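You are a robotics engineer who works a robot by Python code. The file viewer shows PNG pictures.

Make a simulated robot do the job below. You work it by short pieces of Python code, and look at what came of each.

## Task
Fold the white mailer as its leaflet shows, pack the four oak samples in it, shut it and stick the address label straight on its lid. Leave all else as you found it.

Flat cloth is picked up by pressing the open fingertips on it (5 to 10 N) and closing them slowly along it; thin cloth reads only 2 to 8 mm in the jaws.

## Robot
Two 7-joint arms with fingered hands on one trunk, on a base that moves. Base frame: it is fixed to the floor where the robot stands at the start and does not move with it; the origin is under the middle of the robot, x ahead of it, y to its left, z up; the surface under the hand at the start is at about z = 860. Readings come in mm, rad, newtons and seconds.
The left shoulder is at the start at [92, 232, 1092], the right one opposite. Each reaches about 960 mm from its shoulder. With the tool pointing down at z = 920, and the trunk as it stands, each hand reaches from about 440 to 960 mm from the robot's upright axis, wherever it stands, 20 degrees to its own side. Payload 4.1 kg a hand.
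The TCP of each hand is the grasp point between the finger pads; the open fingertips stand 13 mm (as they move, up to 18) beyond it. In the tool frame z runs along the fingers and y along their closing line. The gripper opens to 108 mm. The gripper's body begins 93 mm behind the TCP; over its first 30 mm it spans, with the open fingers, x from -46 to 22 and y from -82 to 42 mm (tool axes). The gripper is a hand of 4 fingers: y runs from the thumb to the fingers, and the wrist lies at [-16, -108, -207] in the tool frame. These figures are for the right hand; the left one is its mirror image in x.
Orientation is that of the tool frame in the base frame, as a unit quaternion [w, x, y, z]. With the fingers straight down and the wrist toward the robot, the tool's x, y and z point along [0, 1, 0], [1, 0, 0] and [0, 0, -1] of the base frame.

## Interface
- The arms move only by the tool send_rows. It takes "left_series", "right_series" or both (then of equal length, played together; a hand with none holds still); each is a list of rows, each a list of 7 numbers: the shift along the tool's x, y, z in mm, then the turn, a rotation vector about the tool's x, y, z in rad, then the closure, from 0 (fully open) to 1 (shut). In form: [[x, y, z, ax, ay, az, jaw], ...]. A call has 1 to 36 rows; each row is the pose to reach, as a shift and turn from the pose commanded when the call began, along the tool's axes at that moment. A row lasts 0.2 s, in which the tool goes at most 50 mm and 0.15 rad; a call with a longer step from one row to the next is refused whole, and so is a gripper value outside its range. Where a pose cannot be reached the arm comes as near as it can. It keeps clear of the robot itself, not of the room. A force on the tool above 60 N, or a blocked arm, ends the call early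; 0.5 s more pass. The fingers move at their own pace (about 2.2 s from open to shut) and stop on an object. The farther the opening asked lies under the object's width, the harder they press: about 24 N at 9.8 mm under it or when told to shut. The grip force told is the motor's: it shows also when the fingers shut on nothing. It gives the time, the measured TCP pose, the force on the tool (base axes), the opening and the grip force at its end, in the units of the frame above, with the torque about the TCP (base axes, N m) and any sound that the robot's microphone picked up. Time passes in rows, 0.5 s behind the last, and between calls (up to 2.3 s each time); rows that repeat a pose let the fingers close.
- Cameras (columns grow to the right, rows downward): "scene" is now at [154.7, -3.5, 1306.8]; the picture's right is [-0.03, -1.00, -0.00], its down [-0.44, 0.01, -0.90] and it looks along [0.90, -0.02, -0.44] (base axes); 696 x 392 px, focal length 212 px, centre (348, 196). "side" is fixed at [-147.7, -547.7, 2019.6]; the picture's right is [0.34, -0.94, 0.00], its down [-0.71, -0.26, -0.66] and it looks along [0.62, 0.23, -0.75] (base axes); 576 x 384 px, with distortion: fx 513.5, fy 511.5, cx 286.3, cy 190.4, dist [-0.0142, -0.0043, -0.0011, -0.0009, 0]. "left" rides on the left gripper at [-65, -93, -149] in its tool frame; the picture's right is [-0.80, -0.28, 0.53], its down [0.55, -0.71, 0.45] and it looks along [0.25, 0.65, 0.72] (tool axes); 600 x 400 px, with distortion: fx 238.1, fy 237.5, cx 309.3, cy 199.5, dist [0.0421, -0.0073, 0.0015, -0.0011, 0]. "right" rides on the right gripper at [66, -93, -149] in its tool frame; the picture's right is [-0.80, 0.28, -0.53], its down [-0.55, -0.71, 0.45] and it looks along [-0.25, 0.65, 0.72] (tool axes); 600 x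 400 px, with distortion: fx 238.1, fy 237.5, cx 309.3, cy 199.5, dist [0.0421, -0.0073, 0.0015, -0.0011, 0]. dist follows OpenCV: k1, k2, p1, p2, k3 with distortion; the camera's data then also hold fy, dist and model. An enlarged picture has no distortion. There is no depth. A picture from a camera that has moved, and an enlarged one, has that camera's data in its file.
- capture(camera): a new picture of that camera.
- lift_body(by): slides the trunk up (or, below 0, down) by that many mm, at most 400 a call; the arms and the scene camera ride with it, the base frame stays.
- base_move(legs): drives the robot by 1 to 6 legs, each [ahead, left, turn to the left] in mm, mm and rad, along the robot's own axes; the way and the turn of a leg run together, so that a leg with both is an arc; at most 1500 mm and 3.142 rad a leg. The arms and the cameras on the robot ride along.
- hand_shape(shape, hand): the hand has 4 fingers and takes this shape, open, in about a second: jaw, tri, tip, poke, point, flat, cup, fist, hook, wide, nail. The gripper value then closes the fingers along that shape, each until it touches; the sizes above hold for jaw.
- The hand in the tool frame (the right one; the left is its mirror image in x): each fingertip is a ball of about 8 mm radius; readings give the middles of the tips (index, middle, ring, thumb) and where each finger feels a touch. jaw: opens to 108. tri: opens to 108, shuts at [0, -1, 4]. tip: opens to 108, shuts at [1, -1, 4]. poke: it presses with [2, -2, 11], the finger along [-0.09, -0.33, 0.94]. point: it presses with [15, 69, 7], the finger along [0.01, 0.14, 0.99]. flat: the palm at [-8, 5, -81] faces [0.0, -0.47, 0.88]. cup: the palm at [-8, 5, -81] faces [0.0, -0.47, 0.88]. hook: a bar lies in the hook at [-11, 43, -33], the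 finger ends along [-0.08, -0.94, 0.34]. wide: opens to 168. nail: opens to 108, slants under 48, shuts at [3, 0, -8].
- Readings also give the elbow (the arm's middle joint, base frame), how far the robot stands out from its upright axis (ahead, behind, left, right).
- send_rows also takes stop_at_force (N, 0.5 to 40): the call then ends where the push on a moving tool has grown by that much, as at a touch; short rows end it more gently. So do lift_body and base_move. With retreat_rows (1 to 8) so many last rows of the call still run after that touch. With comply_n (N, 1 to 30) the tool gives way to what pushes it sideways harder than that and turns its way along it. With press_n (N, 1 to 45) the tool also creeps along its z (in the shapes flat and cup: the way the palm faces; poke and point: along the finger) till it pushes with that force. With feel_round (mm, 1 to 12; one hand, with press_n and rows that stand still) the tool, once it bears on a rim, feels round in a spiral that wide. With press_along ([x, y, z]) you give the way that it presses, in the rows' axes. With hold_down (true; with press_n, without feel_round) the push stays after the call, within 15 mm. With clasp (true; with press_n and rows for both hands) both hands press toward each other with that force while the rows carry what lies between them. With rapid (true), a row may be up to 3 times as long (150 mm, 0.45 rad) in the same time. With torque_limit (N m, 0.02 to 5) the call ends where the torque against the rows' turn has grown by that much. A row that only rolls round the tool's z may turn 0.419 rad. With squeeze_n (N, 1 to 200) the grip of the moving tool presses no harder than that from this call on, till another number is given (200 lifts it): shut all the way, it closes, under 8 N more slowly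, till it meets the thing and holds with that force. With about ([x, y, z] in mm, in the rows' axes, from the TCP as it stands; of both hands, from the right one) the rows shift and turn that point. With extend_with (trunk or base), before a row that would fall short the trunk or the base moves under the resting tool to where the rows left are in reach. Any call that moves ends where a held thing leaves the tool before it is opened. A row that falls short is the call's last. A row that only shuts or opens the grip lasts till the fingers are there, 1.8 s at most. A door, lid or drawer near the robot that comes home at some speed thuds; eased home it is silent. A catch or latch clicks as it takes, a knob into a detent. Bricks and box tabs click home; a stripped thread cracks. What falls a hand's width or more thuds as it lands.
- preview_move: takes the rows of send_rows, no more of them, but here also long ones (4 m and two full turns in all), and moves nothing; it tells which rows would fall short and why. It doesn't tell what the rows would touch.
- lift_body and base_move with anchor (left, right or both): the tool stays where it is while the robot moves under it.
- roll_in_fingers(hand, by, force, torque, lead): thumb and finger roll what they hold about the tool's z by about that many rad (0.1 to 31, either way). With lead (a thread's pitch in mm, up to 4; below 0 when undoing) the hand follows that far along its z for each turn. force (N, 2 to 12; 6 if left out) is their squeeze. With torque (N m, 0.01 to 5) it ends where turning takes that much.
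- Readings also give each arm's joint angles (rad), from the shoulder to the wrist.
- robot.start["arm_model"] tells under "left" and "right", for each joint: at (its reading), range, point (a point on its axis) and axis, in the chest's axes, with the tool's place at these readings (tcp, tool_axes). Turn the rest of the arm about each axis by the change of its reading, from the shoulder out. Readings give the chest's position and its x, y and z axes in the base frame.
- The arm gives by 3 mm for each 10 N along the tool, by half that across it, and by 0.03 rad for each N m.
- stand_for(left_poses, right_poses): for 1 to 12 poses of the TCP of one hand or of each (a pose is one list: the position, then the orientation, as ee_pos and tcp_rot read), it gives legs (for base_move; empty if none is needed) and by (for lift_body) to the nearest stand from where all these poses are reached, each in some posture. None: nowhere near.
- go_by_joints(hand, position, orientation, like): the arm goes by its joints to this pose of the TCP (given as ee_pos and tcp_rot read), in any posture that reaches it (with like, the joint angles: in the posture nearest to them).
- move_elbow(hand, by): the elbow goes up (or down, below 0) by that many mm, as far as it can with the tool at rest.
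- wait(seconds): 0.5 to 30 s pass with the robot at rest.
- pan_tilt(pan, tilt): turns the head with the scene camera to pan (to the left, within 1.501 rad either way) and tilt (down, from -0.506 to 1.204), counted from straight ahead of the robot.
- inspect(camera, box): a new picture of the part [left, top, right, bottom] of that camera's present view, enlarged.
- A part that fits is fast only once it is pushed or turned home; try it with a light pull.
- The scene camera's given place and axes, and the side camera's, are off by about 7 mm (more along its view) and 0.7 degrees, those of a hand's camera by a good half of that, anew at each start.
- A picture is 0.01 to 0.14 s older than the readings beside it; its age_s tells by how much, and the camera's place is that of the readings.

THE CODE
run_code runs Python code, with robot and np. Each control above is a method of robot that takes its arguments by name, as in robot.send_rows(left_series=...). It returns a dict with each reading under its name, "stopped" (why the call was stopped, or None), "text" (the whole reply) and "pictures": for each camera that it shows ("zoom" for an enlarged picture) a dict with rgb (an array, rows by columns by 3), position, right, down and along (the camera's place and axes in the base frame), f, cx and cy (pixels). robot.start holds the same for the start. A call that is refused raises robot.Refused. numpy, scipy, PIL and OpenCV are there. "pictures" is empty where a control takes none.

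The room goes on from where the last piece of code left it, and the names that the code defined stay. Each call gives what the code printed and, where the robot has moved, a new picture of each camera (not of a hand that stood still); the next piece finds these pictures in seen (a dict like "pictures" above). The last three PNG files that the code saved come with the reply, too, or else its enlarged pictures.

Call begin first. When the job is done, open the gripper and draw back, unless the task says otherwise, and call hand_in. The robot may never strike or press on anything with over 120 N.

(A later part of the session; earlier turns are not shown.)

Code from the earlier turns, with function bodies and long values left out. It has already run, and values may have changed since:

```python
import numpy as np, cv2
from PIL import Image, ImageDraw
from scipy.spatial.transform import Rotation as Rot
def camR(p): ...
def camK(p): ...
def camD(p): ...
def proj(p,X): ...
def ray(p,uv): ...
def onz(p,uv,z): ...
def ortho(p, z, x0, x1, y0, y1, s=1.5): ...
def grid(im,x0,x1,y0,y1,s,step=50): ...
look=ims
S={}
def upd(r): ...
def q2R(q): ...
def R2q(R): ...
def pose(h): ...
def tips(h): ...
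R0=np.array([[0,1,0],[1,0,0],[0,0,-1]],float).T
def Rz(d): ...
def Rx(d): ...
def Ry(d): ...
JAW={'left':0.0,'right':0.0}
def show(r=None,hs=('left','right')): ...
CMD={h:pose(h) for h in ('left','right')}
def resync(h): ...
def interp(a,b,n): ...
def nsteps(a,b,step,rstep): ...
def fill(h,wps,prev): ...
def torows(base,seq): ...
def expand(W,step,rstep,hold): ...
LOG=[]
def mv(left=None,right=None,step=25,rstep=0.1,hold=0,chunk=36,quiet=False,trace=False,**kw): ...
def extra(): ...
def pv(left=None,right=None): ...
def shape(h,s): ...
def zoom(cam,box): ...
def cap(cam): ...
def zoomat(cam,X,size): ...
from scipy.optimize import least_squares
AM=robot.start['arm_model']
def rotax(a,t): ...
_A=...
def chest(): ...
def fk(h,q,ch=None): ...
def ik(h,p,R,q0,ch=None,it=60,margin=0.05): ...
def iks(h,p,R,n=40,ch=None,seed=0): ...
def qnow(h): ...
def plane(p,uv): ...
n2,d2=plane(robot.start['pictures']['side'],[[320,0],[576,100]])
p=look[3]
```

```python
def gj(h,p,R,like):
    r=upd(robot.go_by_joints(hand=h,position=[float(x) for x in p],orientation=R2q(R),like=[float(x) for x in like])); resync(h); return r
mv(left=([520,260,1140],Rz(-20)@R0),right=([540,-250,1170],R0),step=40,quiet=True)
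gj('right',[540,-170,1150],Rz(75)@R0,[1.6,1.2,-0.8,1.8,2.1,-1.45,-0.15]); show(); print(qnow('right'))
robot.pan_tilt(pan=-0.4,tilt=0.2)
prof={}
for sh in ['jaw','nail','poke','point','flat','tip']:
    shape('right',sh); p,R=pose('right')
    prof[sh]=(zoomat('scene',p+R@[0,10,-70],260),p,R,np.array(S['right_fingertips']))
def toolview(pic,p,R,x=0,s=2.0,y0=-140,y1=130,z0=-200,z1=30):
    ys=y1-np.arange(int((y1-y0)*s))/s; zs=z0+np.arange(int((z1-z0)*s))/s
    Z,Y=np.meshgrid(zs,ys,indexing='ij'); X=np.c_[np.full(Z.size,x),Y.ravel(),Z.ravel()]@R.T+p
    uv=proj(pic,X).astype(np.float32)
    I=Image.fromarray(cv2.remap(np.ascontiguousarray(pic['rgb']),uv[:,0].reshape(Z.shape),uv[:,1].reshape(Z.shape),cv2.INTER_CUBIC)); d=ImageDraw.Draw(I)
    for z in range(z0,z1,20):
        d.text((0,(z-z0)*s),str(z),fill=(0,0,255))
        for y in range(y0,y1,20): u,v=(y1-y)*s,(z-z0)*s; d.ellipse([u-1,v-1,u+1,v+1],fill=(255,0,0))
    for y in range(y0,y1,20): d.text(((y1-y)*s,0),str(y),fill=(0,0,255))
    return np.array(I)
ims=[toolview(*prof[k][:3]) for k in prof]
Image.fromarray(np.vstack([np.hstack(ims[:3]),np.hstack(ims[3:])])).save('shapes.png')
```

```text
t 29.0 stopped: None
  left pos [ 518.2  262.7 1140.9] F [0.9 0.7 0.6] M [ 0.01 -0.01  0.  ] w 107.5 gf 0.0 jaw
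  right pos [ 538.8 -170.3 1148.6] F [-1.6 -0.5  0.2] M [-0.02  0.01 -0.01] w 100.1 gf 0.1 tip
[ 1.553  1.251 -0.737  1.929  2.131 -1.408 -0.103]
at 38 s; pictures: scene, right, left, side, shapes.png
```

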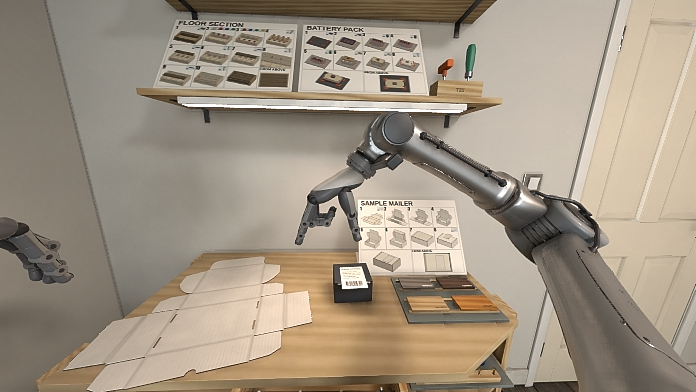

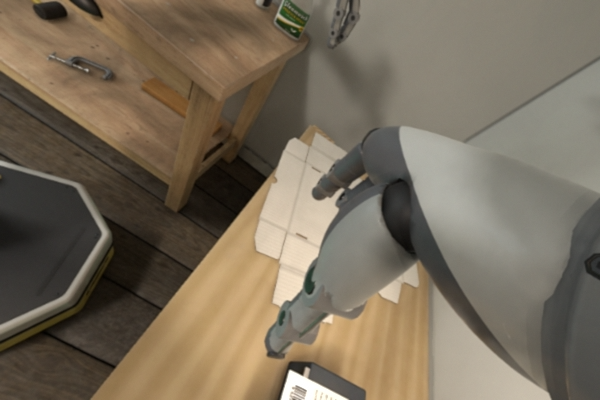

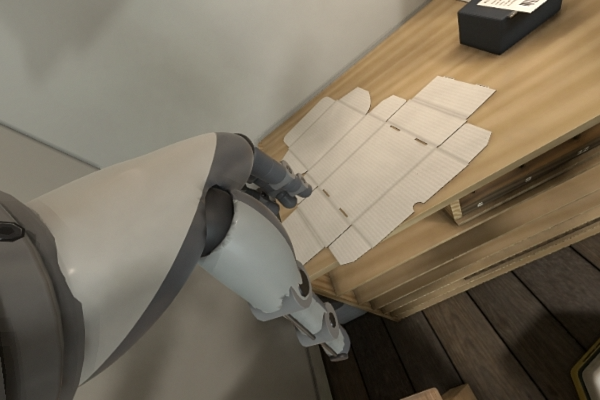

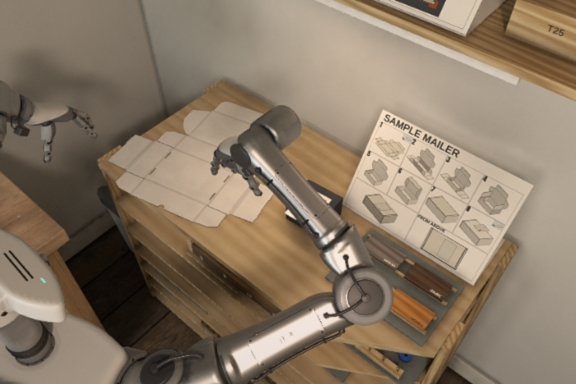

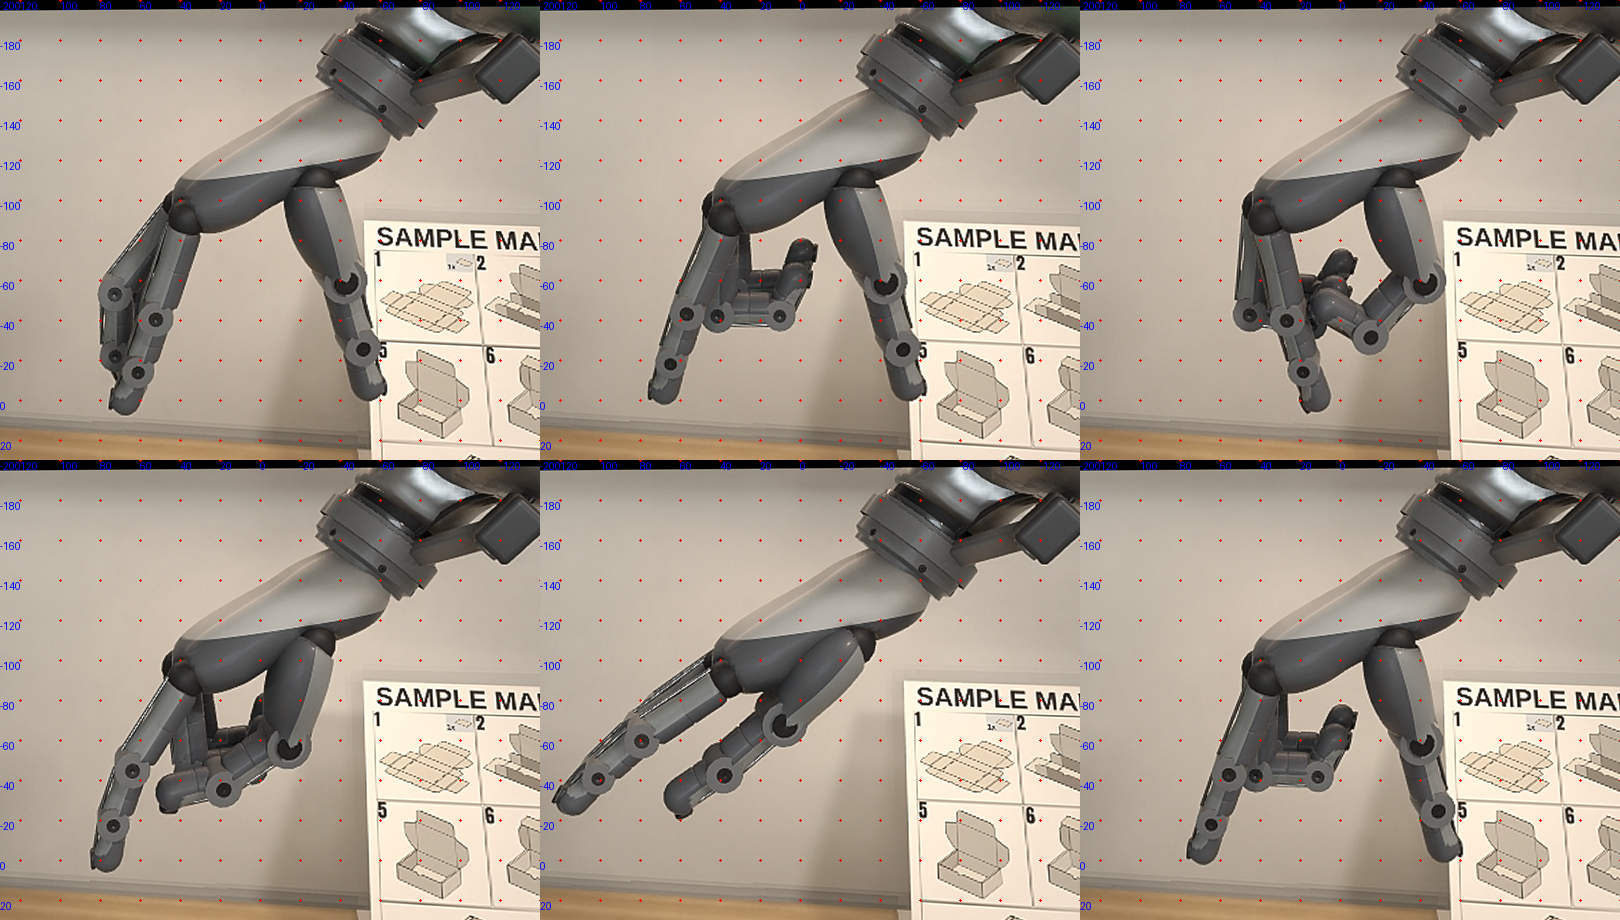

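```python
ims=[]
for sh,js in [('nail',[0.55,0.75,1.0]),('tip',[0.7,1.0]),('jaw',[1.0])]:
    shape('right',sh)
    for j in js:
        mv(right=(None,None,j),hold=2,quiet=True); p,R=pose('right')
        print(sh,j,S['right_width'],S['right_fingertips'])
        pic=zoomat('scene',p+R@[0,10,-45],150); prof[sh+str(j)]=(pic,p,R,np.array(S['right_fingertips']))
        ims.append(toolview(pic,p,R,s=3.2,y0=-80,y1=90,z0=-120,z1=20))
Image.fromarray(np.vstack([np.hstack(ims[:3]),np.hstack(ims[3:])])).save('shapes.png')
mv(right=(None,None,0),hold=2,quiet=True)
```

```text
nail 0.55 49.6 [[0.2, 32.4, -7.0], [-10.4, -4.1, -51.2], [-26.7, -7.9, -59.5], [-1.7, -31.3, -8.2]]
nail 0.75 27.2 [[0.7, 22.1, -7.8], [-10.4, -4.1, -51.2], [-26.9, -7.7, -59.8], [-0.7, -22.8, -8.8]]
nail 1.0 0.1 [[4.0, 5.1, -7.9], [-9.0, -3.7, -57.4], [-27.4, -7.8, -66.1], [2.6, -5.7, -10.7]]
tip 0.7 30.6 [[0.8, 23.3, 3.8], [-9.2, -4.0, -51.3], [-26.9, -7.8, -59.7], [-2.0, -24.3, 3.3]]
tip 1.0 0.2 [[1.7, 4.5, 5.1], [-8.5, -4.2, -57.5], [-27.3, -6.9, -66.2], [1.4, -3.8, 3.6]]
jaw 1.0 0.3 [[10.8, 2.8, 4.2], [-9.1, 2.8, 2.9], [-27.5, 3.8, -0.6], [1.9, -2.4, 2.5]]
at 58 s; pictures: scene, right, side, shapes.png
```

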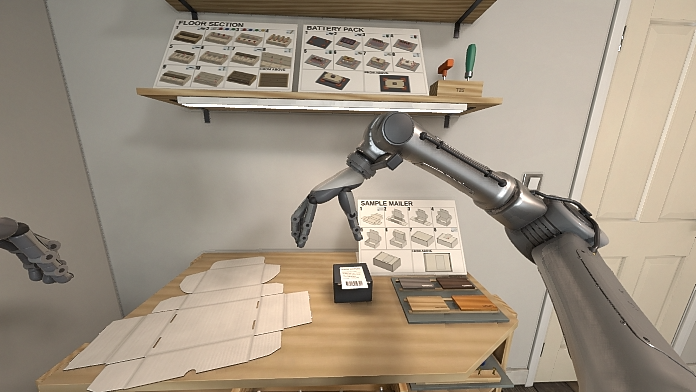

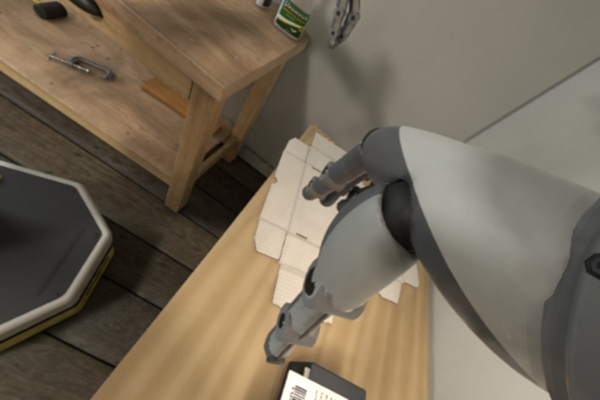

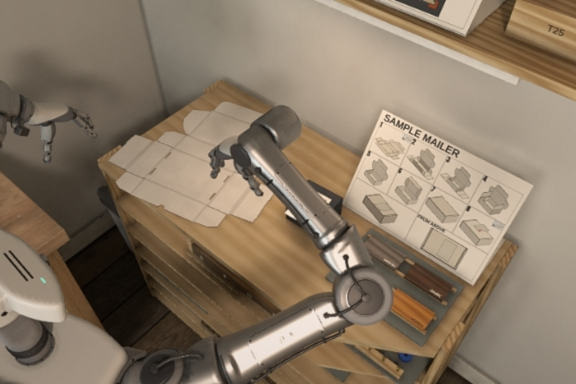

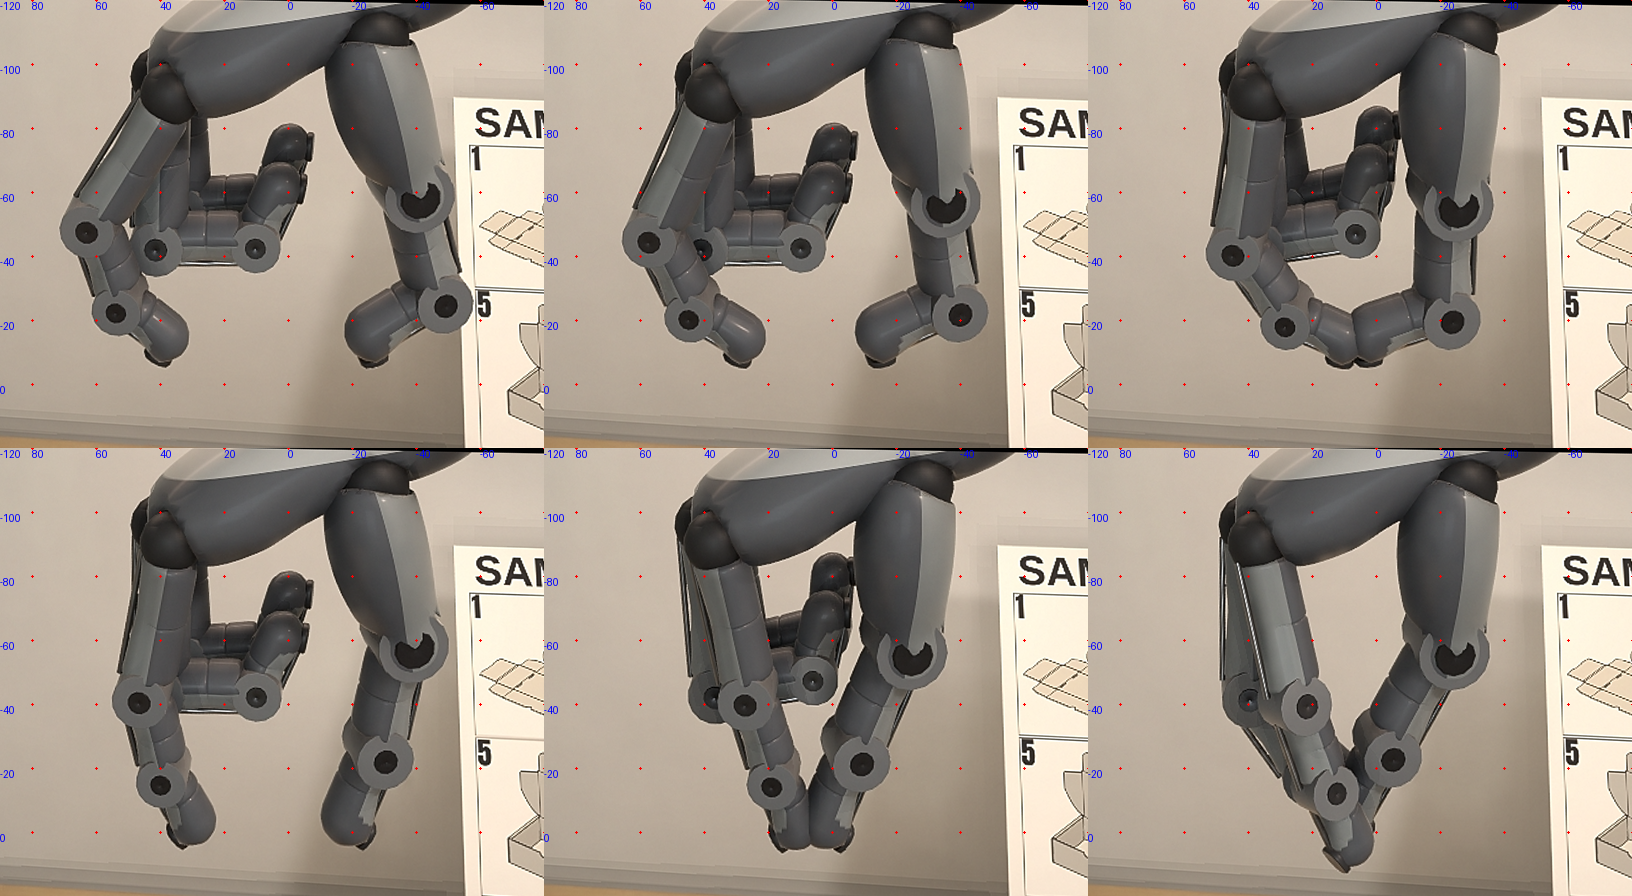

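```python
CAL=[]
def zoompts(cam,X,pad=6):
    p=cap(cam); uv=proj(p,X); H,Wd=p['rgb'].shape[:2]
    b=[max(0,uv[:,0].min()-pad),max(0,uv[:,1].min()-pad),min(Wd,uv[:,0].max()+pad),min(H,uv[:,1].max()+pad)]
    z=zoom(cam,b); z['cam']=cam; return z
BL=np.array([[600,-70,860],[640,310,860],[740,385,860],[880,370,860],[1130,170,860],[1100,-50,860],[800,-170,860],[660,-150,860]])
BLa=np.array([[600,-70,860],[620,120,860],[900,100,860],[890,-100,860],[800,-170,860],[660,-150,860]])
BLb=np.array([[620,100,860],[640,310,860],[740,385,860],[880,370,860],[920,100,860]])
robot.pan_tilt(pan=0.15,tilt=0.6)
mv(right=([620,-260,1120],Rz(10)@R0),left=([520,380,1150],Rz(-10)@R0),step=40,quiet=True)
for X in (BL,BLa,BLb): CAL.append(zoompts('scene',X))
CAL.append(zoompts('right',BL)); CAL.append(zoompts('left',BL))
mv(right=([520,-330,1180],Rz(0)@R0),step=40,quiet=True)
for X in (BL,BLa,BLb): CAL.append(zoompts('side',X))
mv(right=([680,-120,1020],Rz(5)@R0),step=40,quiet=True); CAL.append(zoompts('right',BL))
mv(right=([760,-150,1080],Rz(45)@R0),step=40,quiet=True); CAL.append(zoompts('right',BL))
mv(right=([620,0,1080],Rz(-25)@R0),step=40,quiet=True); CAL.append(zoompts('right',BL))
mv(right=([560,-280,1120],Rz(10)@R0),step=40,quiet=True)
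mv(left=([680,300,1020],Rz(-5)@R0),step=40,quiet=True); CAL.append(zoompts('left',BL))
mv(left=([780,330,1080],Rz(-40)@R0),step=40,quiet=True); CAL.append(zoompts('left',BL))
mv(left=([620,180,1080],Rz(20)@R0),step=40,quiet=True); CAL.append(zoompts('left',BL))
mv(left=([520,380,1120],Rz(-10)@R0),step=40)
ims=[cv2.resize(ortho(p,862,580,1160,-200,420,1.0),(400,374)) for p in CAL]
ims+=[ims[0]*0]*(16-len(ims))
Image.fromarray(np.vstack([np.hstack(ims[i:i+4]) for i in range(0,16,4)])).save('cal.png')
```

```text
t 85.0 stopped: None
  left pos [ 519.4  382.9 1120.2] F [-0.8  0.2 -0.6] M [ 0.   -0.02 -0.02] w 107.5 gf 0.1 jaw
  right pos [ 559.9 -280.1 1122.9] F [-0.1  0.2 -0.1] M [-0.01 -0.04 -0.03] w 108.0 gf 0.1 jaw
  > left joints allow a turn about the tool's z of: [1.92, -2.618]
at 85 s; pictures: scene, right, left, side, cal.png
```

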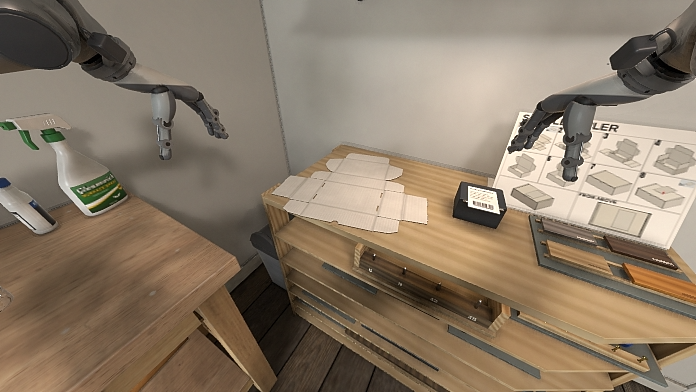

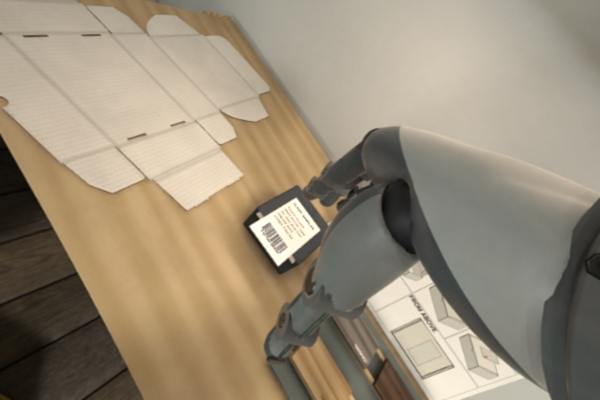

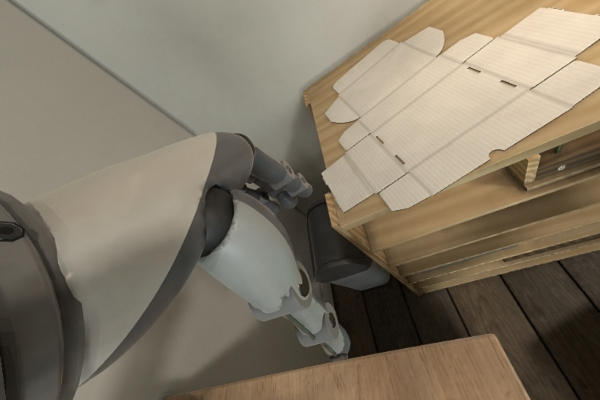

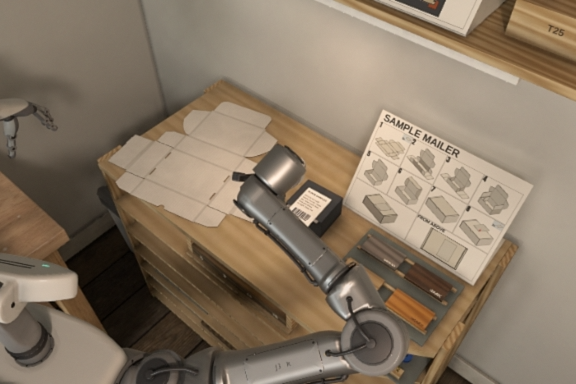

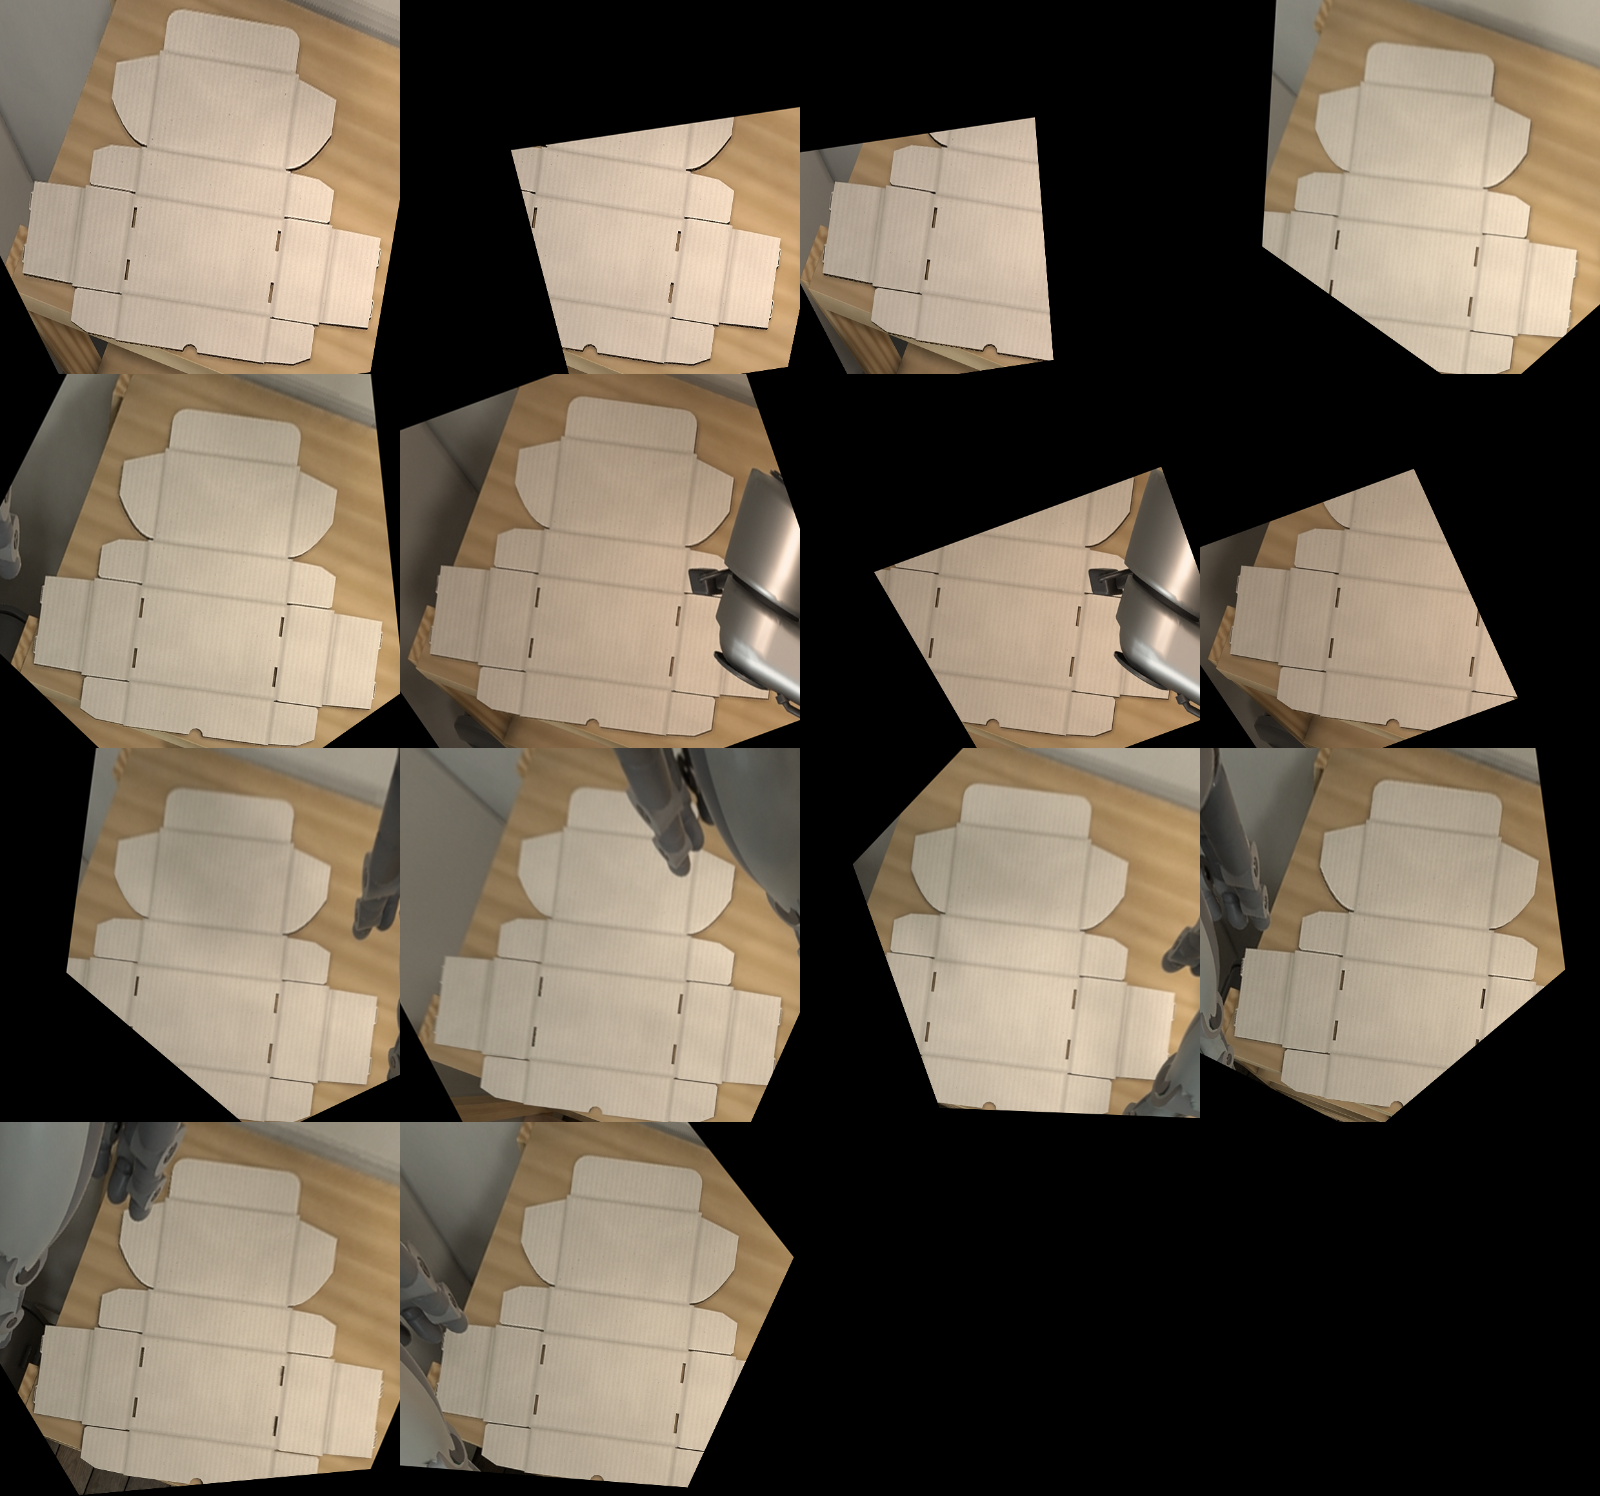

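```python
X0,X1,Y0,Y1=560,1180,-220,440; SC=2.0
CORR={c:np.zeros(6) for c in ('scene','side','left','right')}
def fix(p,c=None,cam=None):
    cam=cam or p['cam']; c=CORR[cam] if c is None else c
    R=Rot.from_matrix(camR(p)).as_matrix(); q=dict(p)
    R2=Rot.from_rotvec(c[3:]/1000).as_matrix()@R
    q['position']=np.array(p['position'])+R.T@c[:3]; q['right'],q['down'],q['along']=R2; q['cam']=cam
    return q
print([ (p['cam'],np.round(p['along'],3),p['f'],p['cx'],p['cy']) for p in CAL[:3]])
refpts=np.array([[142,607],[135,657],[282,627],[275,677],[196,732],[45,577],[36,664],[382,622],[369,709],[124,460],[337,490],[152,540],[290,559],[178,412],[296,426],[168,450],[300,466],[104,545],[333,575],[86,725],[312,738],[98,581],[332,608],[84,677],[318,707]],float)
P0=np.c_[1160-(refpts[:,1]-374)*580/374,420-refpts[:,0]*620/400,np.full(len(refpts),862)]
def feat(im):
    g=im[...,2].astype(np.float32); return cv2.GaussianBlur(g,(0,0),1.2)-cv2.GaussianBlur(g,(0,0),10)
def match(Pts,z,srch,ref=4,thr=0.7):
    O=[ortho(fix(p),z,X0,X1,Y0,Y1,SC) for p in CAL]; Fs=[feat(o) for o in O]; obs=[]
    for j,P in enumerate(Pts):
        u,v=int(round((Y1-P[1])*SC)),int(round((X1-P[0])*SC)); h=44
        T=Fs[ref][v-h:v+h+1,u-h:u+h+1]
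        for i,p in enumerate(CAL):
            s=int(srch*SC); a=max(0,v-h-s); b=max(0,u-h-s)
            Wn=Fs[i][a:v+h+s+1,b:u+h+s+1]
            m=cv2.matchTemplate(Wn,T,cv2.TM_CCOEFF_NORMED); _,mx,_,(mu,mv_)=cv2.minMaxLoc(m)
            if mx<thr or mu in (0,m.shape[1]-1) or mv_ in (0,m.shape[0]-1): continue
            du=0.5*(m[mv_,mu-1]-m[mv_,mu+1])/(m[mv_,mu-1]-2*mx+m[mv_,mu+1]); dv=0.5*(m[mv_-1,mu]-m[mv_+1,mu])/(m[mv_-1,mu]-2*mx+m[mv_+1,mu])
            uu,vv=b+mu+h+du,a+mv_+h+dv
            if (O[i][int(vv)-h:int(vv)+h,int(uu)-h:int(uu)+h].sum(2)==0).mean()>0.02: continue
            Xw=np.array([X1-vv/SC,Y1-uu/SC,z]); obs.append((i,j,proj(fix(p),Xw)[0]))
    return obs
cams=['scene','side','left','right']
def BA(obs,Pts):
    n=len(Pts); byi={}
    for i,j,uv in obs: byi.setdefault(i,[]).append((j,uv))
    def res(x):
        C=x[:24].reshape(4,6); P=x[24:24+3*n].reshape(n,3); out=[]
        for i,L in byi.items():
            p=fix(CAL[i],C[cams.index(CAL[i]['cam'])]); js=[l[0] for l in L]
            d=np.linalg.norm(P[js]-p['position'],axis=1)[:,None]
            out.append(((proj(p,P[js])-np.array([l[1] for l in L]))*d/p['f']/0.6).ravel())
        out.append((C/np.array([[5,5,7,8,8,8]]*2+[[3,3,4,5,5,5]]*2)).ravel()); out.append((P[:,2]-x[-1])/2.0); out.append((P-Pts).ravel()/100)
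        return np.concatenate(out)
    x0=np.r_[np.concatenate([CORR[c] for c in cams]),Pts.ravel(),862]
    s=least_squares(res,x0,loss='soft_l1'); r=res(s.x)[:2*len(obs)]*0.6
    print(len(obs),'median res mm',np.median(np.abs(r)),'z',s.x[-1])
    for k,c in enumerate(cams): CORR[c]=s.x[6*k:6*k+6]; print(c,CORR[c])
    return s.x[24:24+3*n].reshape(n,3),s.x[-1]
P1,z1=BA(match(P0,862,35),P0)
P2,z2=BA(match(P1,z1,8,thr=0.6),P1)
print(P2)
```

```text
[('scene', array([ 0.814,  0.122, -0.568]), 881.7, 343.4, 203.1), ('scene', array([ 0.814,  0.122, -0.568]), 1214.3, 154.9, 138.3), ('scene', array([ 0.814,  0.122, -0.568]), 1379.9, 574.0, 172.8)]
215 median res mm 0.24802229744297105 z 863.6869313503006
scene [-0.775  1.104  2.028 10.266 -3.595 12.153]
side [-6.795  5.481 -4.938  2.632 -1.959 -4.409]
left [-5.355  3.46   2.654 -6.565 -0.41  -0.364]
right [  4.326  -0.65    3.185   1.034  -6.937 -11.997]
220 median res mm 0.2360875614937095 z 863.6972285836689
scene [-1.037  0.772  1.707 10.628 -3.972 12.347]
side [-6.977  5.873 -5.446  2.4   -2.159 -4.483]
left [-5.4    3.482  2.476 -6.615 -0.377 -0.426]
right [  4.324  -0.443   2.883   0.976  -7.263 -12.327]
[[ 802.818  203.087  863.496]
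 [ 725.257  213.953  863.324]
 [ 770.882  -13.861  863.686]
 [ 693.384   -3.25   863.579]
 [ 609.066  119.081  863.1  ]
 [ 849.541  353.238  863.345]
 [ 716.156  368.591  862.562]
 [ 778.02  -169.184  864.103]
 [ 640.481 -151.95   863.697]
 [1031.01   231.249  863.674]
 [ 981.958  -99.297  864.283]
 [ 906.337  187.297  863.417]
 [ 877.54   -27.533  863.393]
 [1103.801  146.799  864.251]
 [1080.607  -35.516  864.655]
 [1045.566  162.099  863.876]
 [1019.946  -41.875  864.335]
 [ 899.013  261.688  863.772]
 [ 851.573  -92.896  863.957]
 [ 615.906  286.248  863.697]
 [ 598.475  -60.694  863.599]
 [ 842.721  271.162  863.468]
 [ 800.022  -91.679  864.02 ]
 [ 693.928  292.838  863.46 ]
 [ 646.923  -70.644  863.667]]
at 85 s; pictures: none, as the robot has not moved
```

```python
def cap(cam):
    p=robot.capture(camera=cam)['pictures'][cam]; return fix(p,cam=cam)
def zoom(cam,box):
    return fix(robot.inspect(camera=cam,box=[float(b) for b in box])['pictures']['zoom'],cam=cam)
# box frame: x = to the back (v), y = to the left (u), z up, origin at base centre on table
class Fr:
    def __init__(s,x,y,yaw,z=860.5): s.o=np.array([x,y,z],float); s.yaw=yaw; s.R=Rz(yaw)
    def __call__(s,*p):
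        p=np.array(p[0] if len(p)==1 else p,float); return p@s.R.T+s.o
    def inv(s,P): return (np.array(P,float)-s.o)@s.R
def orthoF(p,F,z,x0,x1,y0,y1,s=2.0,step=20,gridon=True):
    xs=x1-np.arange(int((x1-x0)*s))/s; ys=y1-np.arange(int((y1-y0)*s))/s
    X,Y=np.meshgrid(xs,ys,indexing='ij')
    uv=proj(p,F(np.c_[X.ravel(),Y.ravel(),np.full(X.size,z)])).astype(np.float32)
    im=cv2.remap(np.ascontiguousarray(p['rgb']),uv[:,0].reshape(X.shape),uv[:,1].reshape(X.shape),cv2.INTER_CUBIC)
    if not gridon: return im
    I=Image.fromarray(im); d=ImageDraw.Draw(I)
    for x in np.arange(np.ceil(x0/step)*step,x1,step):
        d.text((0,(x1-x)*s-5),str(int(x)),fill=(0,0,255))
        for y in np.arange(np.ceil(y0/step)*step,y1,step):
            u,v=(y1-y)*s,(x1-x)*s; d.point([(u,v),(u+1,v),(u-1,v),(u,v+1),(u,v-1)],fill=(255,0,0))
    for y in np.arange(np.ceil(y0/step)*step,y1,step): d.text(((y1-y)*s-8,2),str(int(y)),fill=(0,0,255))
    return np.array(I)
d=(P2[0]+P2[1]-P2[2]-P2[3])/2; yaw=-np.degrees(np.arctan2(d[0],d[1])); c=P2[:4].mean(0); print(yaw,c)
B=Fr(c[0],c[1],yaw)
st=np.array([orthoF(fix(CAL[i]),B,3.1,-160,380,-290,290,2.5,gridon=False) for i in (0,4,5,9,12,13)]).astype(float)
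st[st.sum(3)==0]=np.nan
med=np.nan_to_num(np.nanmedian(st,0)).astype(np.uint8)
Image.fromarray(orthoF(fix(CAL[4]),B,3.1,-160,380,-290,290,2.5)).save('blank.png')
Image.fromarray(orthoF(fix(CAL[1]),B,3.1,-150,150,-290,10,4,step=10)).save('blank2.png')
```

```text
-8.36118416809419 [748.086  99.982 863.521]
code14:29: RuntimeWarning: All-NaN slice encountered
  med=np.nan_to_num(np.nanmedian(st,0)).astype(np.uint8)
at 85 s; pictures: blank.png, blank2.png
```

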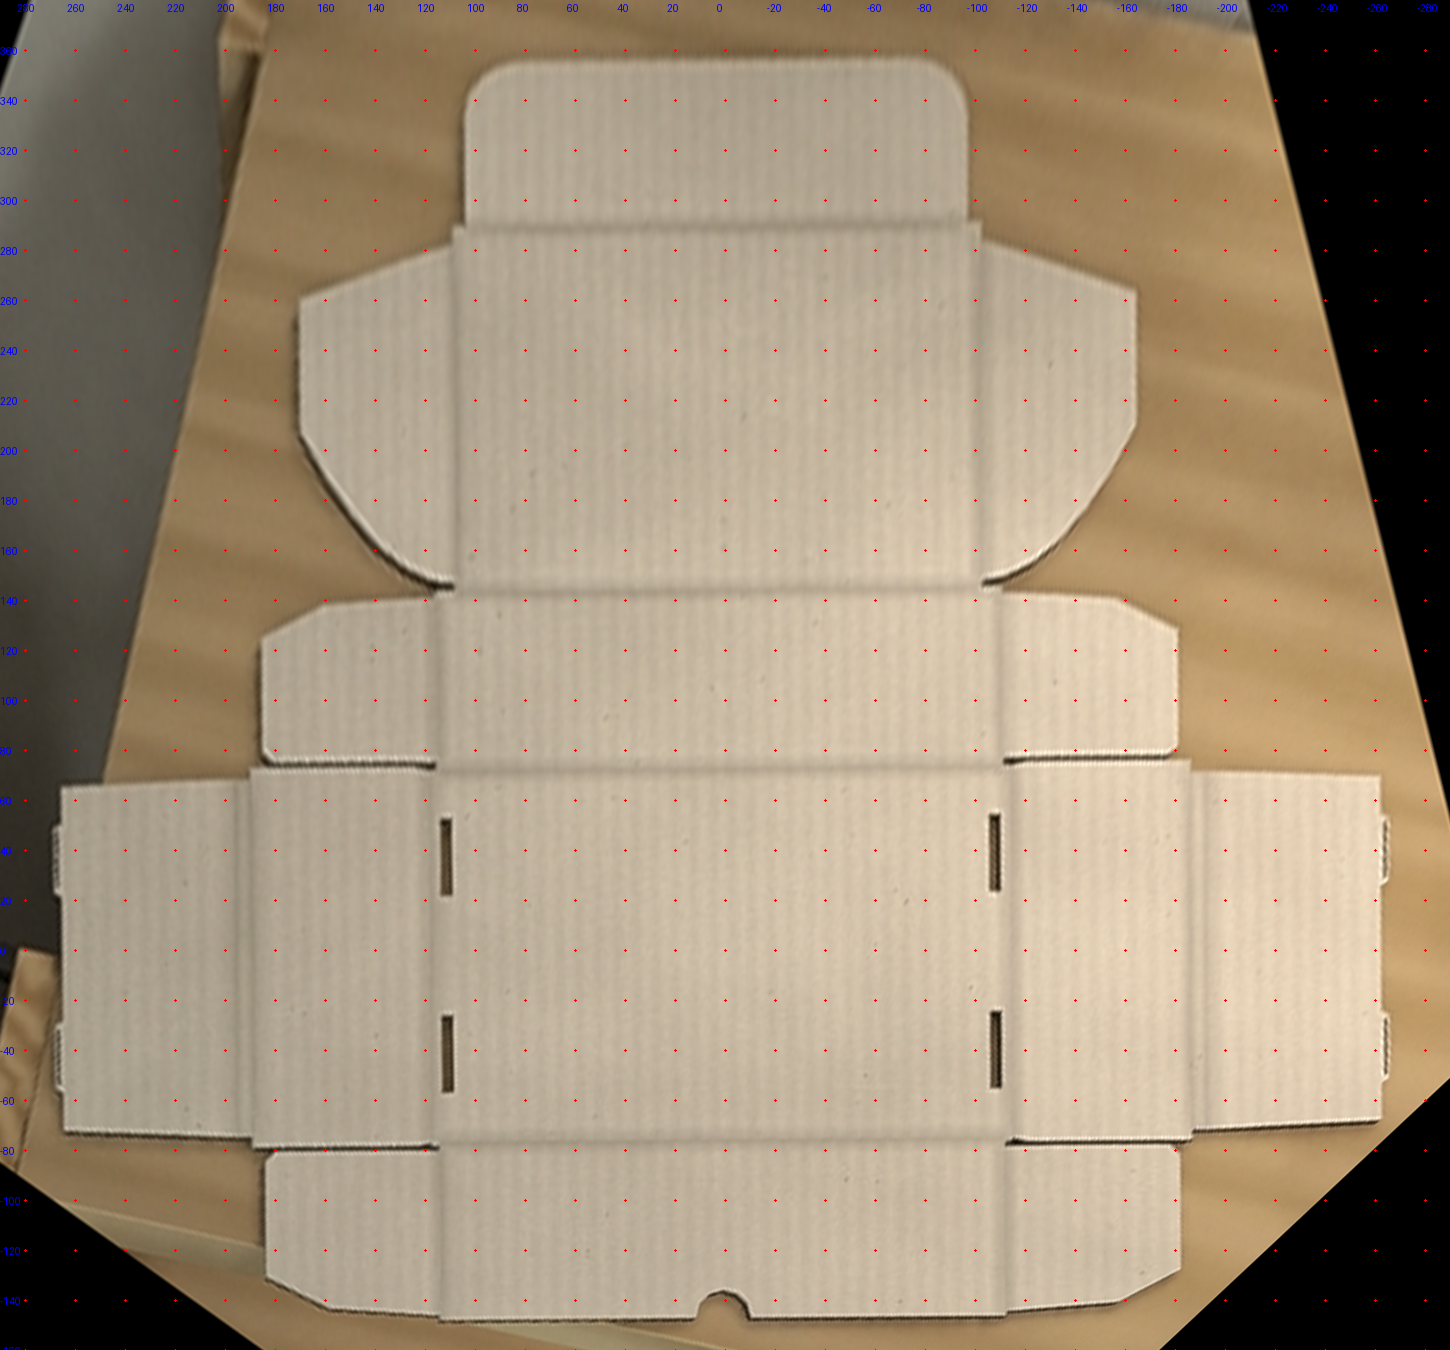

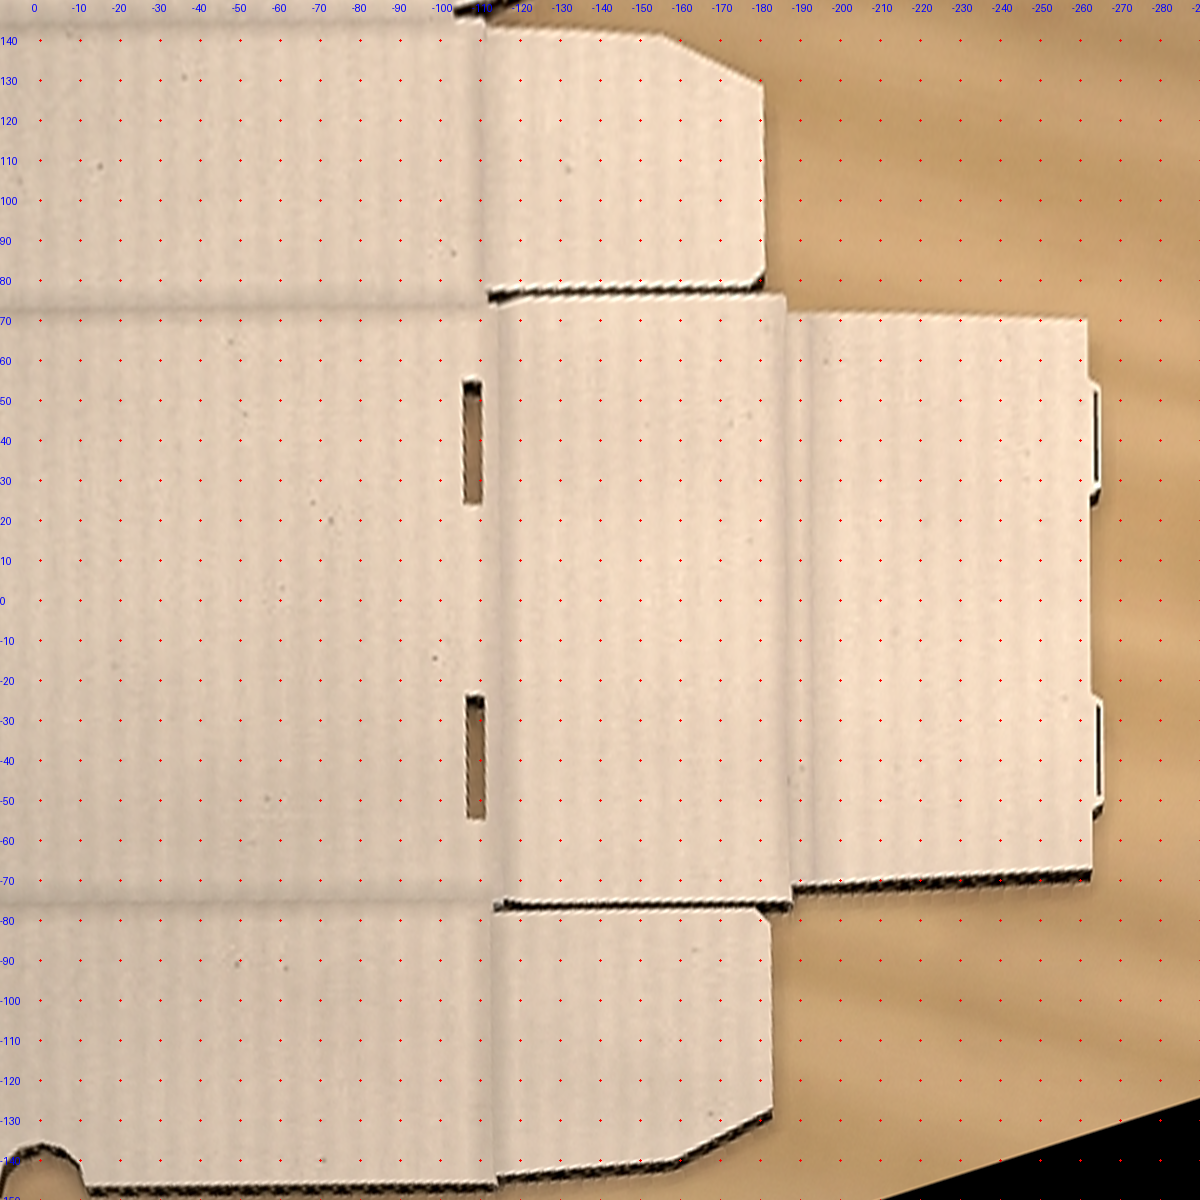

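```python
B=Fr(*B(-0.8,1.2,0)[:2],B.yaw+0.42,z=861.0)
TH=2.5
def mir(P): return [(x,-y) for x,y in P]
PAN={}
def addp(n,par,hp,hd,poly): PAN[n]=dict(par=par,hp=np.array([*hp,TH/2],float),hd=np.array([*hd,0],float),poly=np.array(poly,float))
addp('base',None,(0,0),(1,0),[(-74.5,-116),(74.5,-116),(74.5,116),(-74.5,116)])
addp('front','base',(-74.5,0),(0,1),[(-74.5,-113),(-145,-113),(-145,-11),(-135,0),(-145,11),(-145,113),(-74.5,113)])
addp('back','base',(74.5,0),(0,-1),[(74.5,-113),(145,-113),(145,113),(74.5,113)])
addp('lid','back',(145,0),(0,-1),[(145,-105.5),(290,-105.5),(290,105.5),(145,105.5)])
addp('tuck','lid',(290,0),(0,-1),[(290,-100.5),(338,-100.5),(351,-94),(357,-80),(357,80),(351,94),(338,100.5),(290,100.5)])
for s,nm in ((1,'L'),(-1,'R')):
    m=(lambda P:P) if s==1 else mir
    addp('fe'+nm,'front',(0,113*s),(s,0),m([(-77,113),(-77,179),(-81,183),(-128,183),(-140,159),(-143,113)]))
    addp('be'+nm,'back',(0,113*s),(s,0),m([(77,113),(77,179),(81,183),(128,183),(140,159),(143,113)]))
    addp('dust'+nm,'lid',(0,105*s),(s,0),m([(148,105),(152,120),(162,134),(183,153),(210,167.5),(262,167.5),(284,105)]))
    addp('so'+nm,'base',(0,116*s),(s,0),m([(-75.5,116),(-75.5,188),(75.5,188),(75.5,116)]))
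    addp('st'+nm,'so'+nm,(0,188*s),(s,0),m([(-71,188),(-71,194.5),(71,194.5),(71,188)]))
    addp('si'+nm,'st'+nm,(0,194.5*s),(s,0),m([(-71,194.5),(-69,264),(-53,264),(-52,267.5),(-27,267.5),(-26,264),(26,264),(27,267.5),(52,267.5),(53,264),(69,264),(71,194.5)]))
ANG={n:0.0 for n in PAN}
def ptf(n,A):
    P=PAN[n]
    if P['par'] is None: return np.eye(3),np.zeros(3)
    R,t=ptf(P['par'],A); Ri=rotax(P['hd'],np.radians(A.get(n,0)))
    return R@Ri, R@(P['hp']-Ri@P['hp'])+t
def ppt(n,xy,A=None,z=TH):
    R,t=ptf(n,A or ANG); xy=np.atleast_2d(np.array(xy,float)); 
    if xy.shape[1]==2: xy=np.c_[xy,np.full(len(xy),z)]
    return xy@R.T+t
SLOT=[[(x-15.5,y-2.5),(x+15.5,y-2.5),(x+15.5,y+2.5),(x-15.5,y+2.5)] for x in (-39.5,39.5) for y in (-109.5,109.5)]
def overlay(p,F=None,A=None,sc=1.5,names=None,col=(255,0,0)):
    F=F or B; im=cv2.resize(np.ascontiguousarray(p['rgb']),None,fx=sc,fy=sc,interpolation=cv2.INTER_CUBIC)
    L=[ppt(n,PAN[n]['poly'],A) for n in (names or PAN)]+[ppt('base',s,A) for s in SLOT]
    for P in L:
        uv=(proj(p,F(P))+0.5)*sc-0.5
        if np.abs(uv).max()<5000: cv2.polylines(im,[np.round(uv*16).astype(np.int32)],True,col,1,cv2.LINE_AA,4)
    return im
def save(im,n='a.png'): Image.fromarray(im).save(n)
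save(overlay(fix(CAL[0]),sc=2),'ov.png')
mv(right=([480,-150,1200],Rz(30)@R0),step=40,quiet=True)
robot.pan_tilt(pan=-0.35,tilt=0.7)
pa=zoom('scene',[90,60,560,330]); 
T=Fr(0,0,-22)
save(orthoF(pa,T,0,450,1100,-620,700,1.2,step=50),'table.png')
```

```text
at 88 s; pictures: scene, right, side, ov.png, table.png
```

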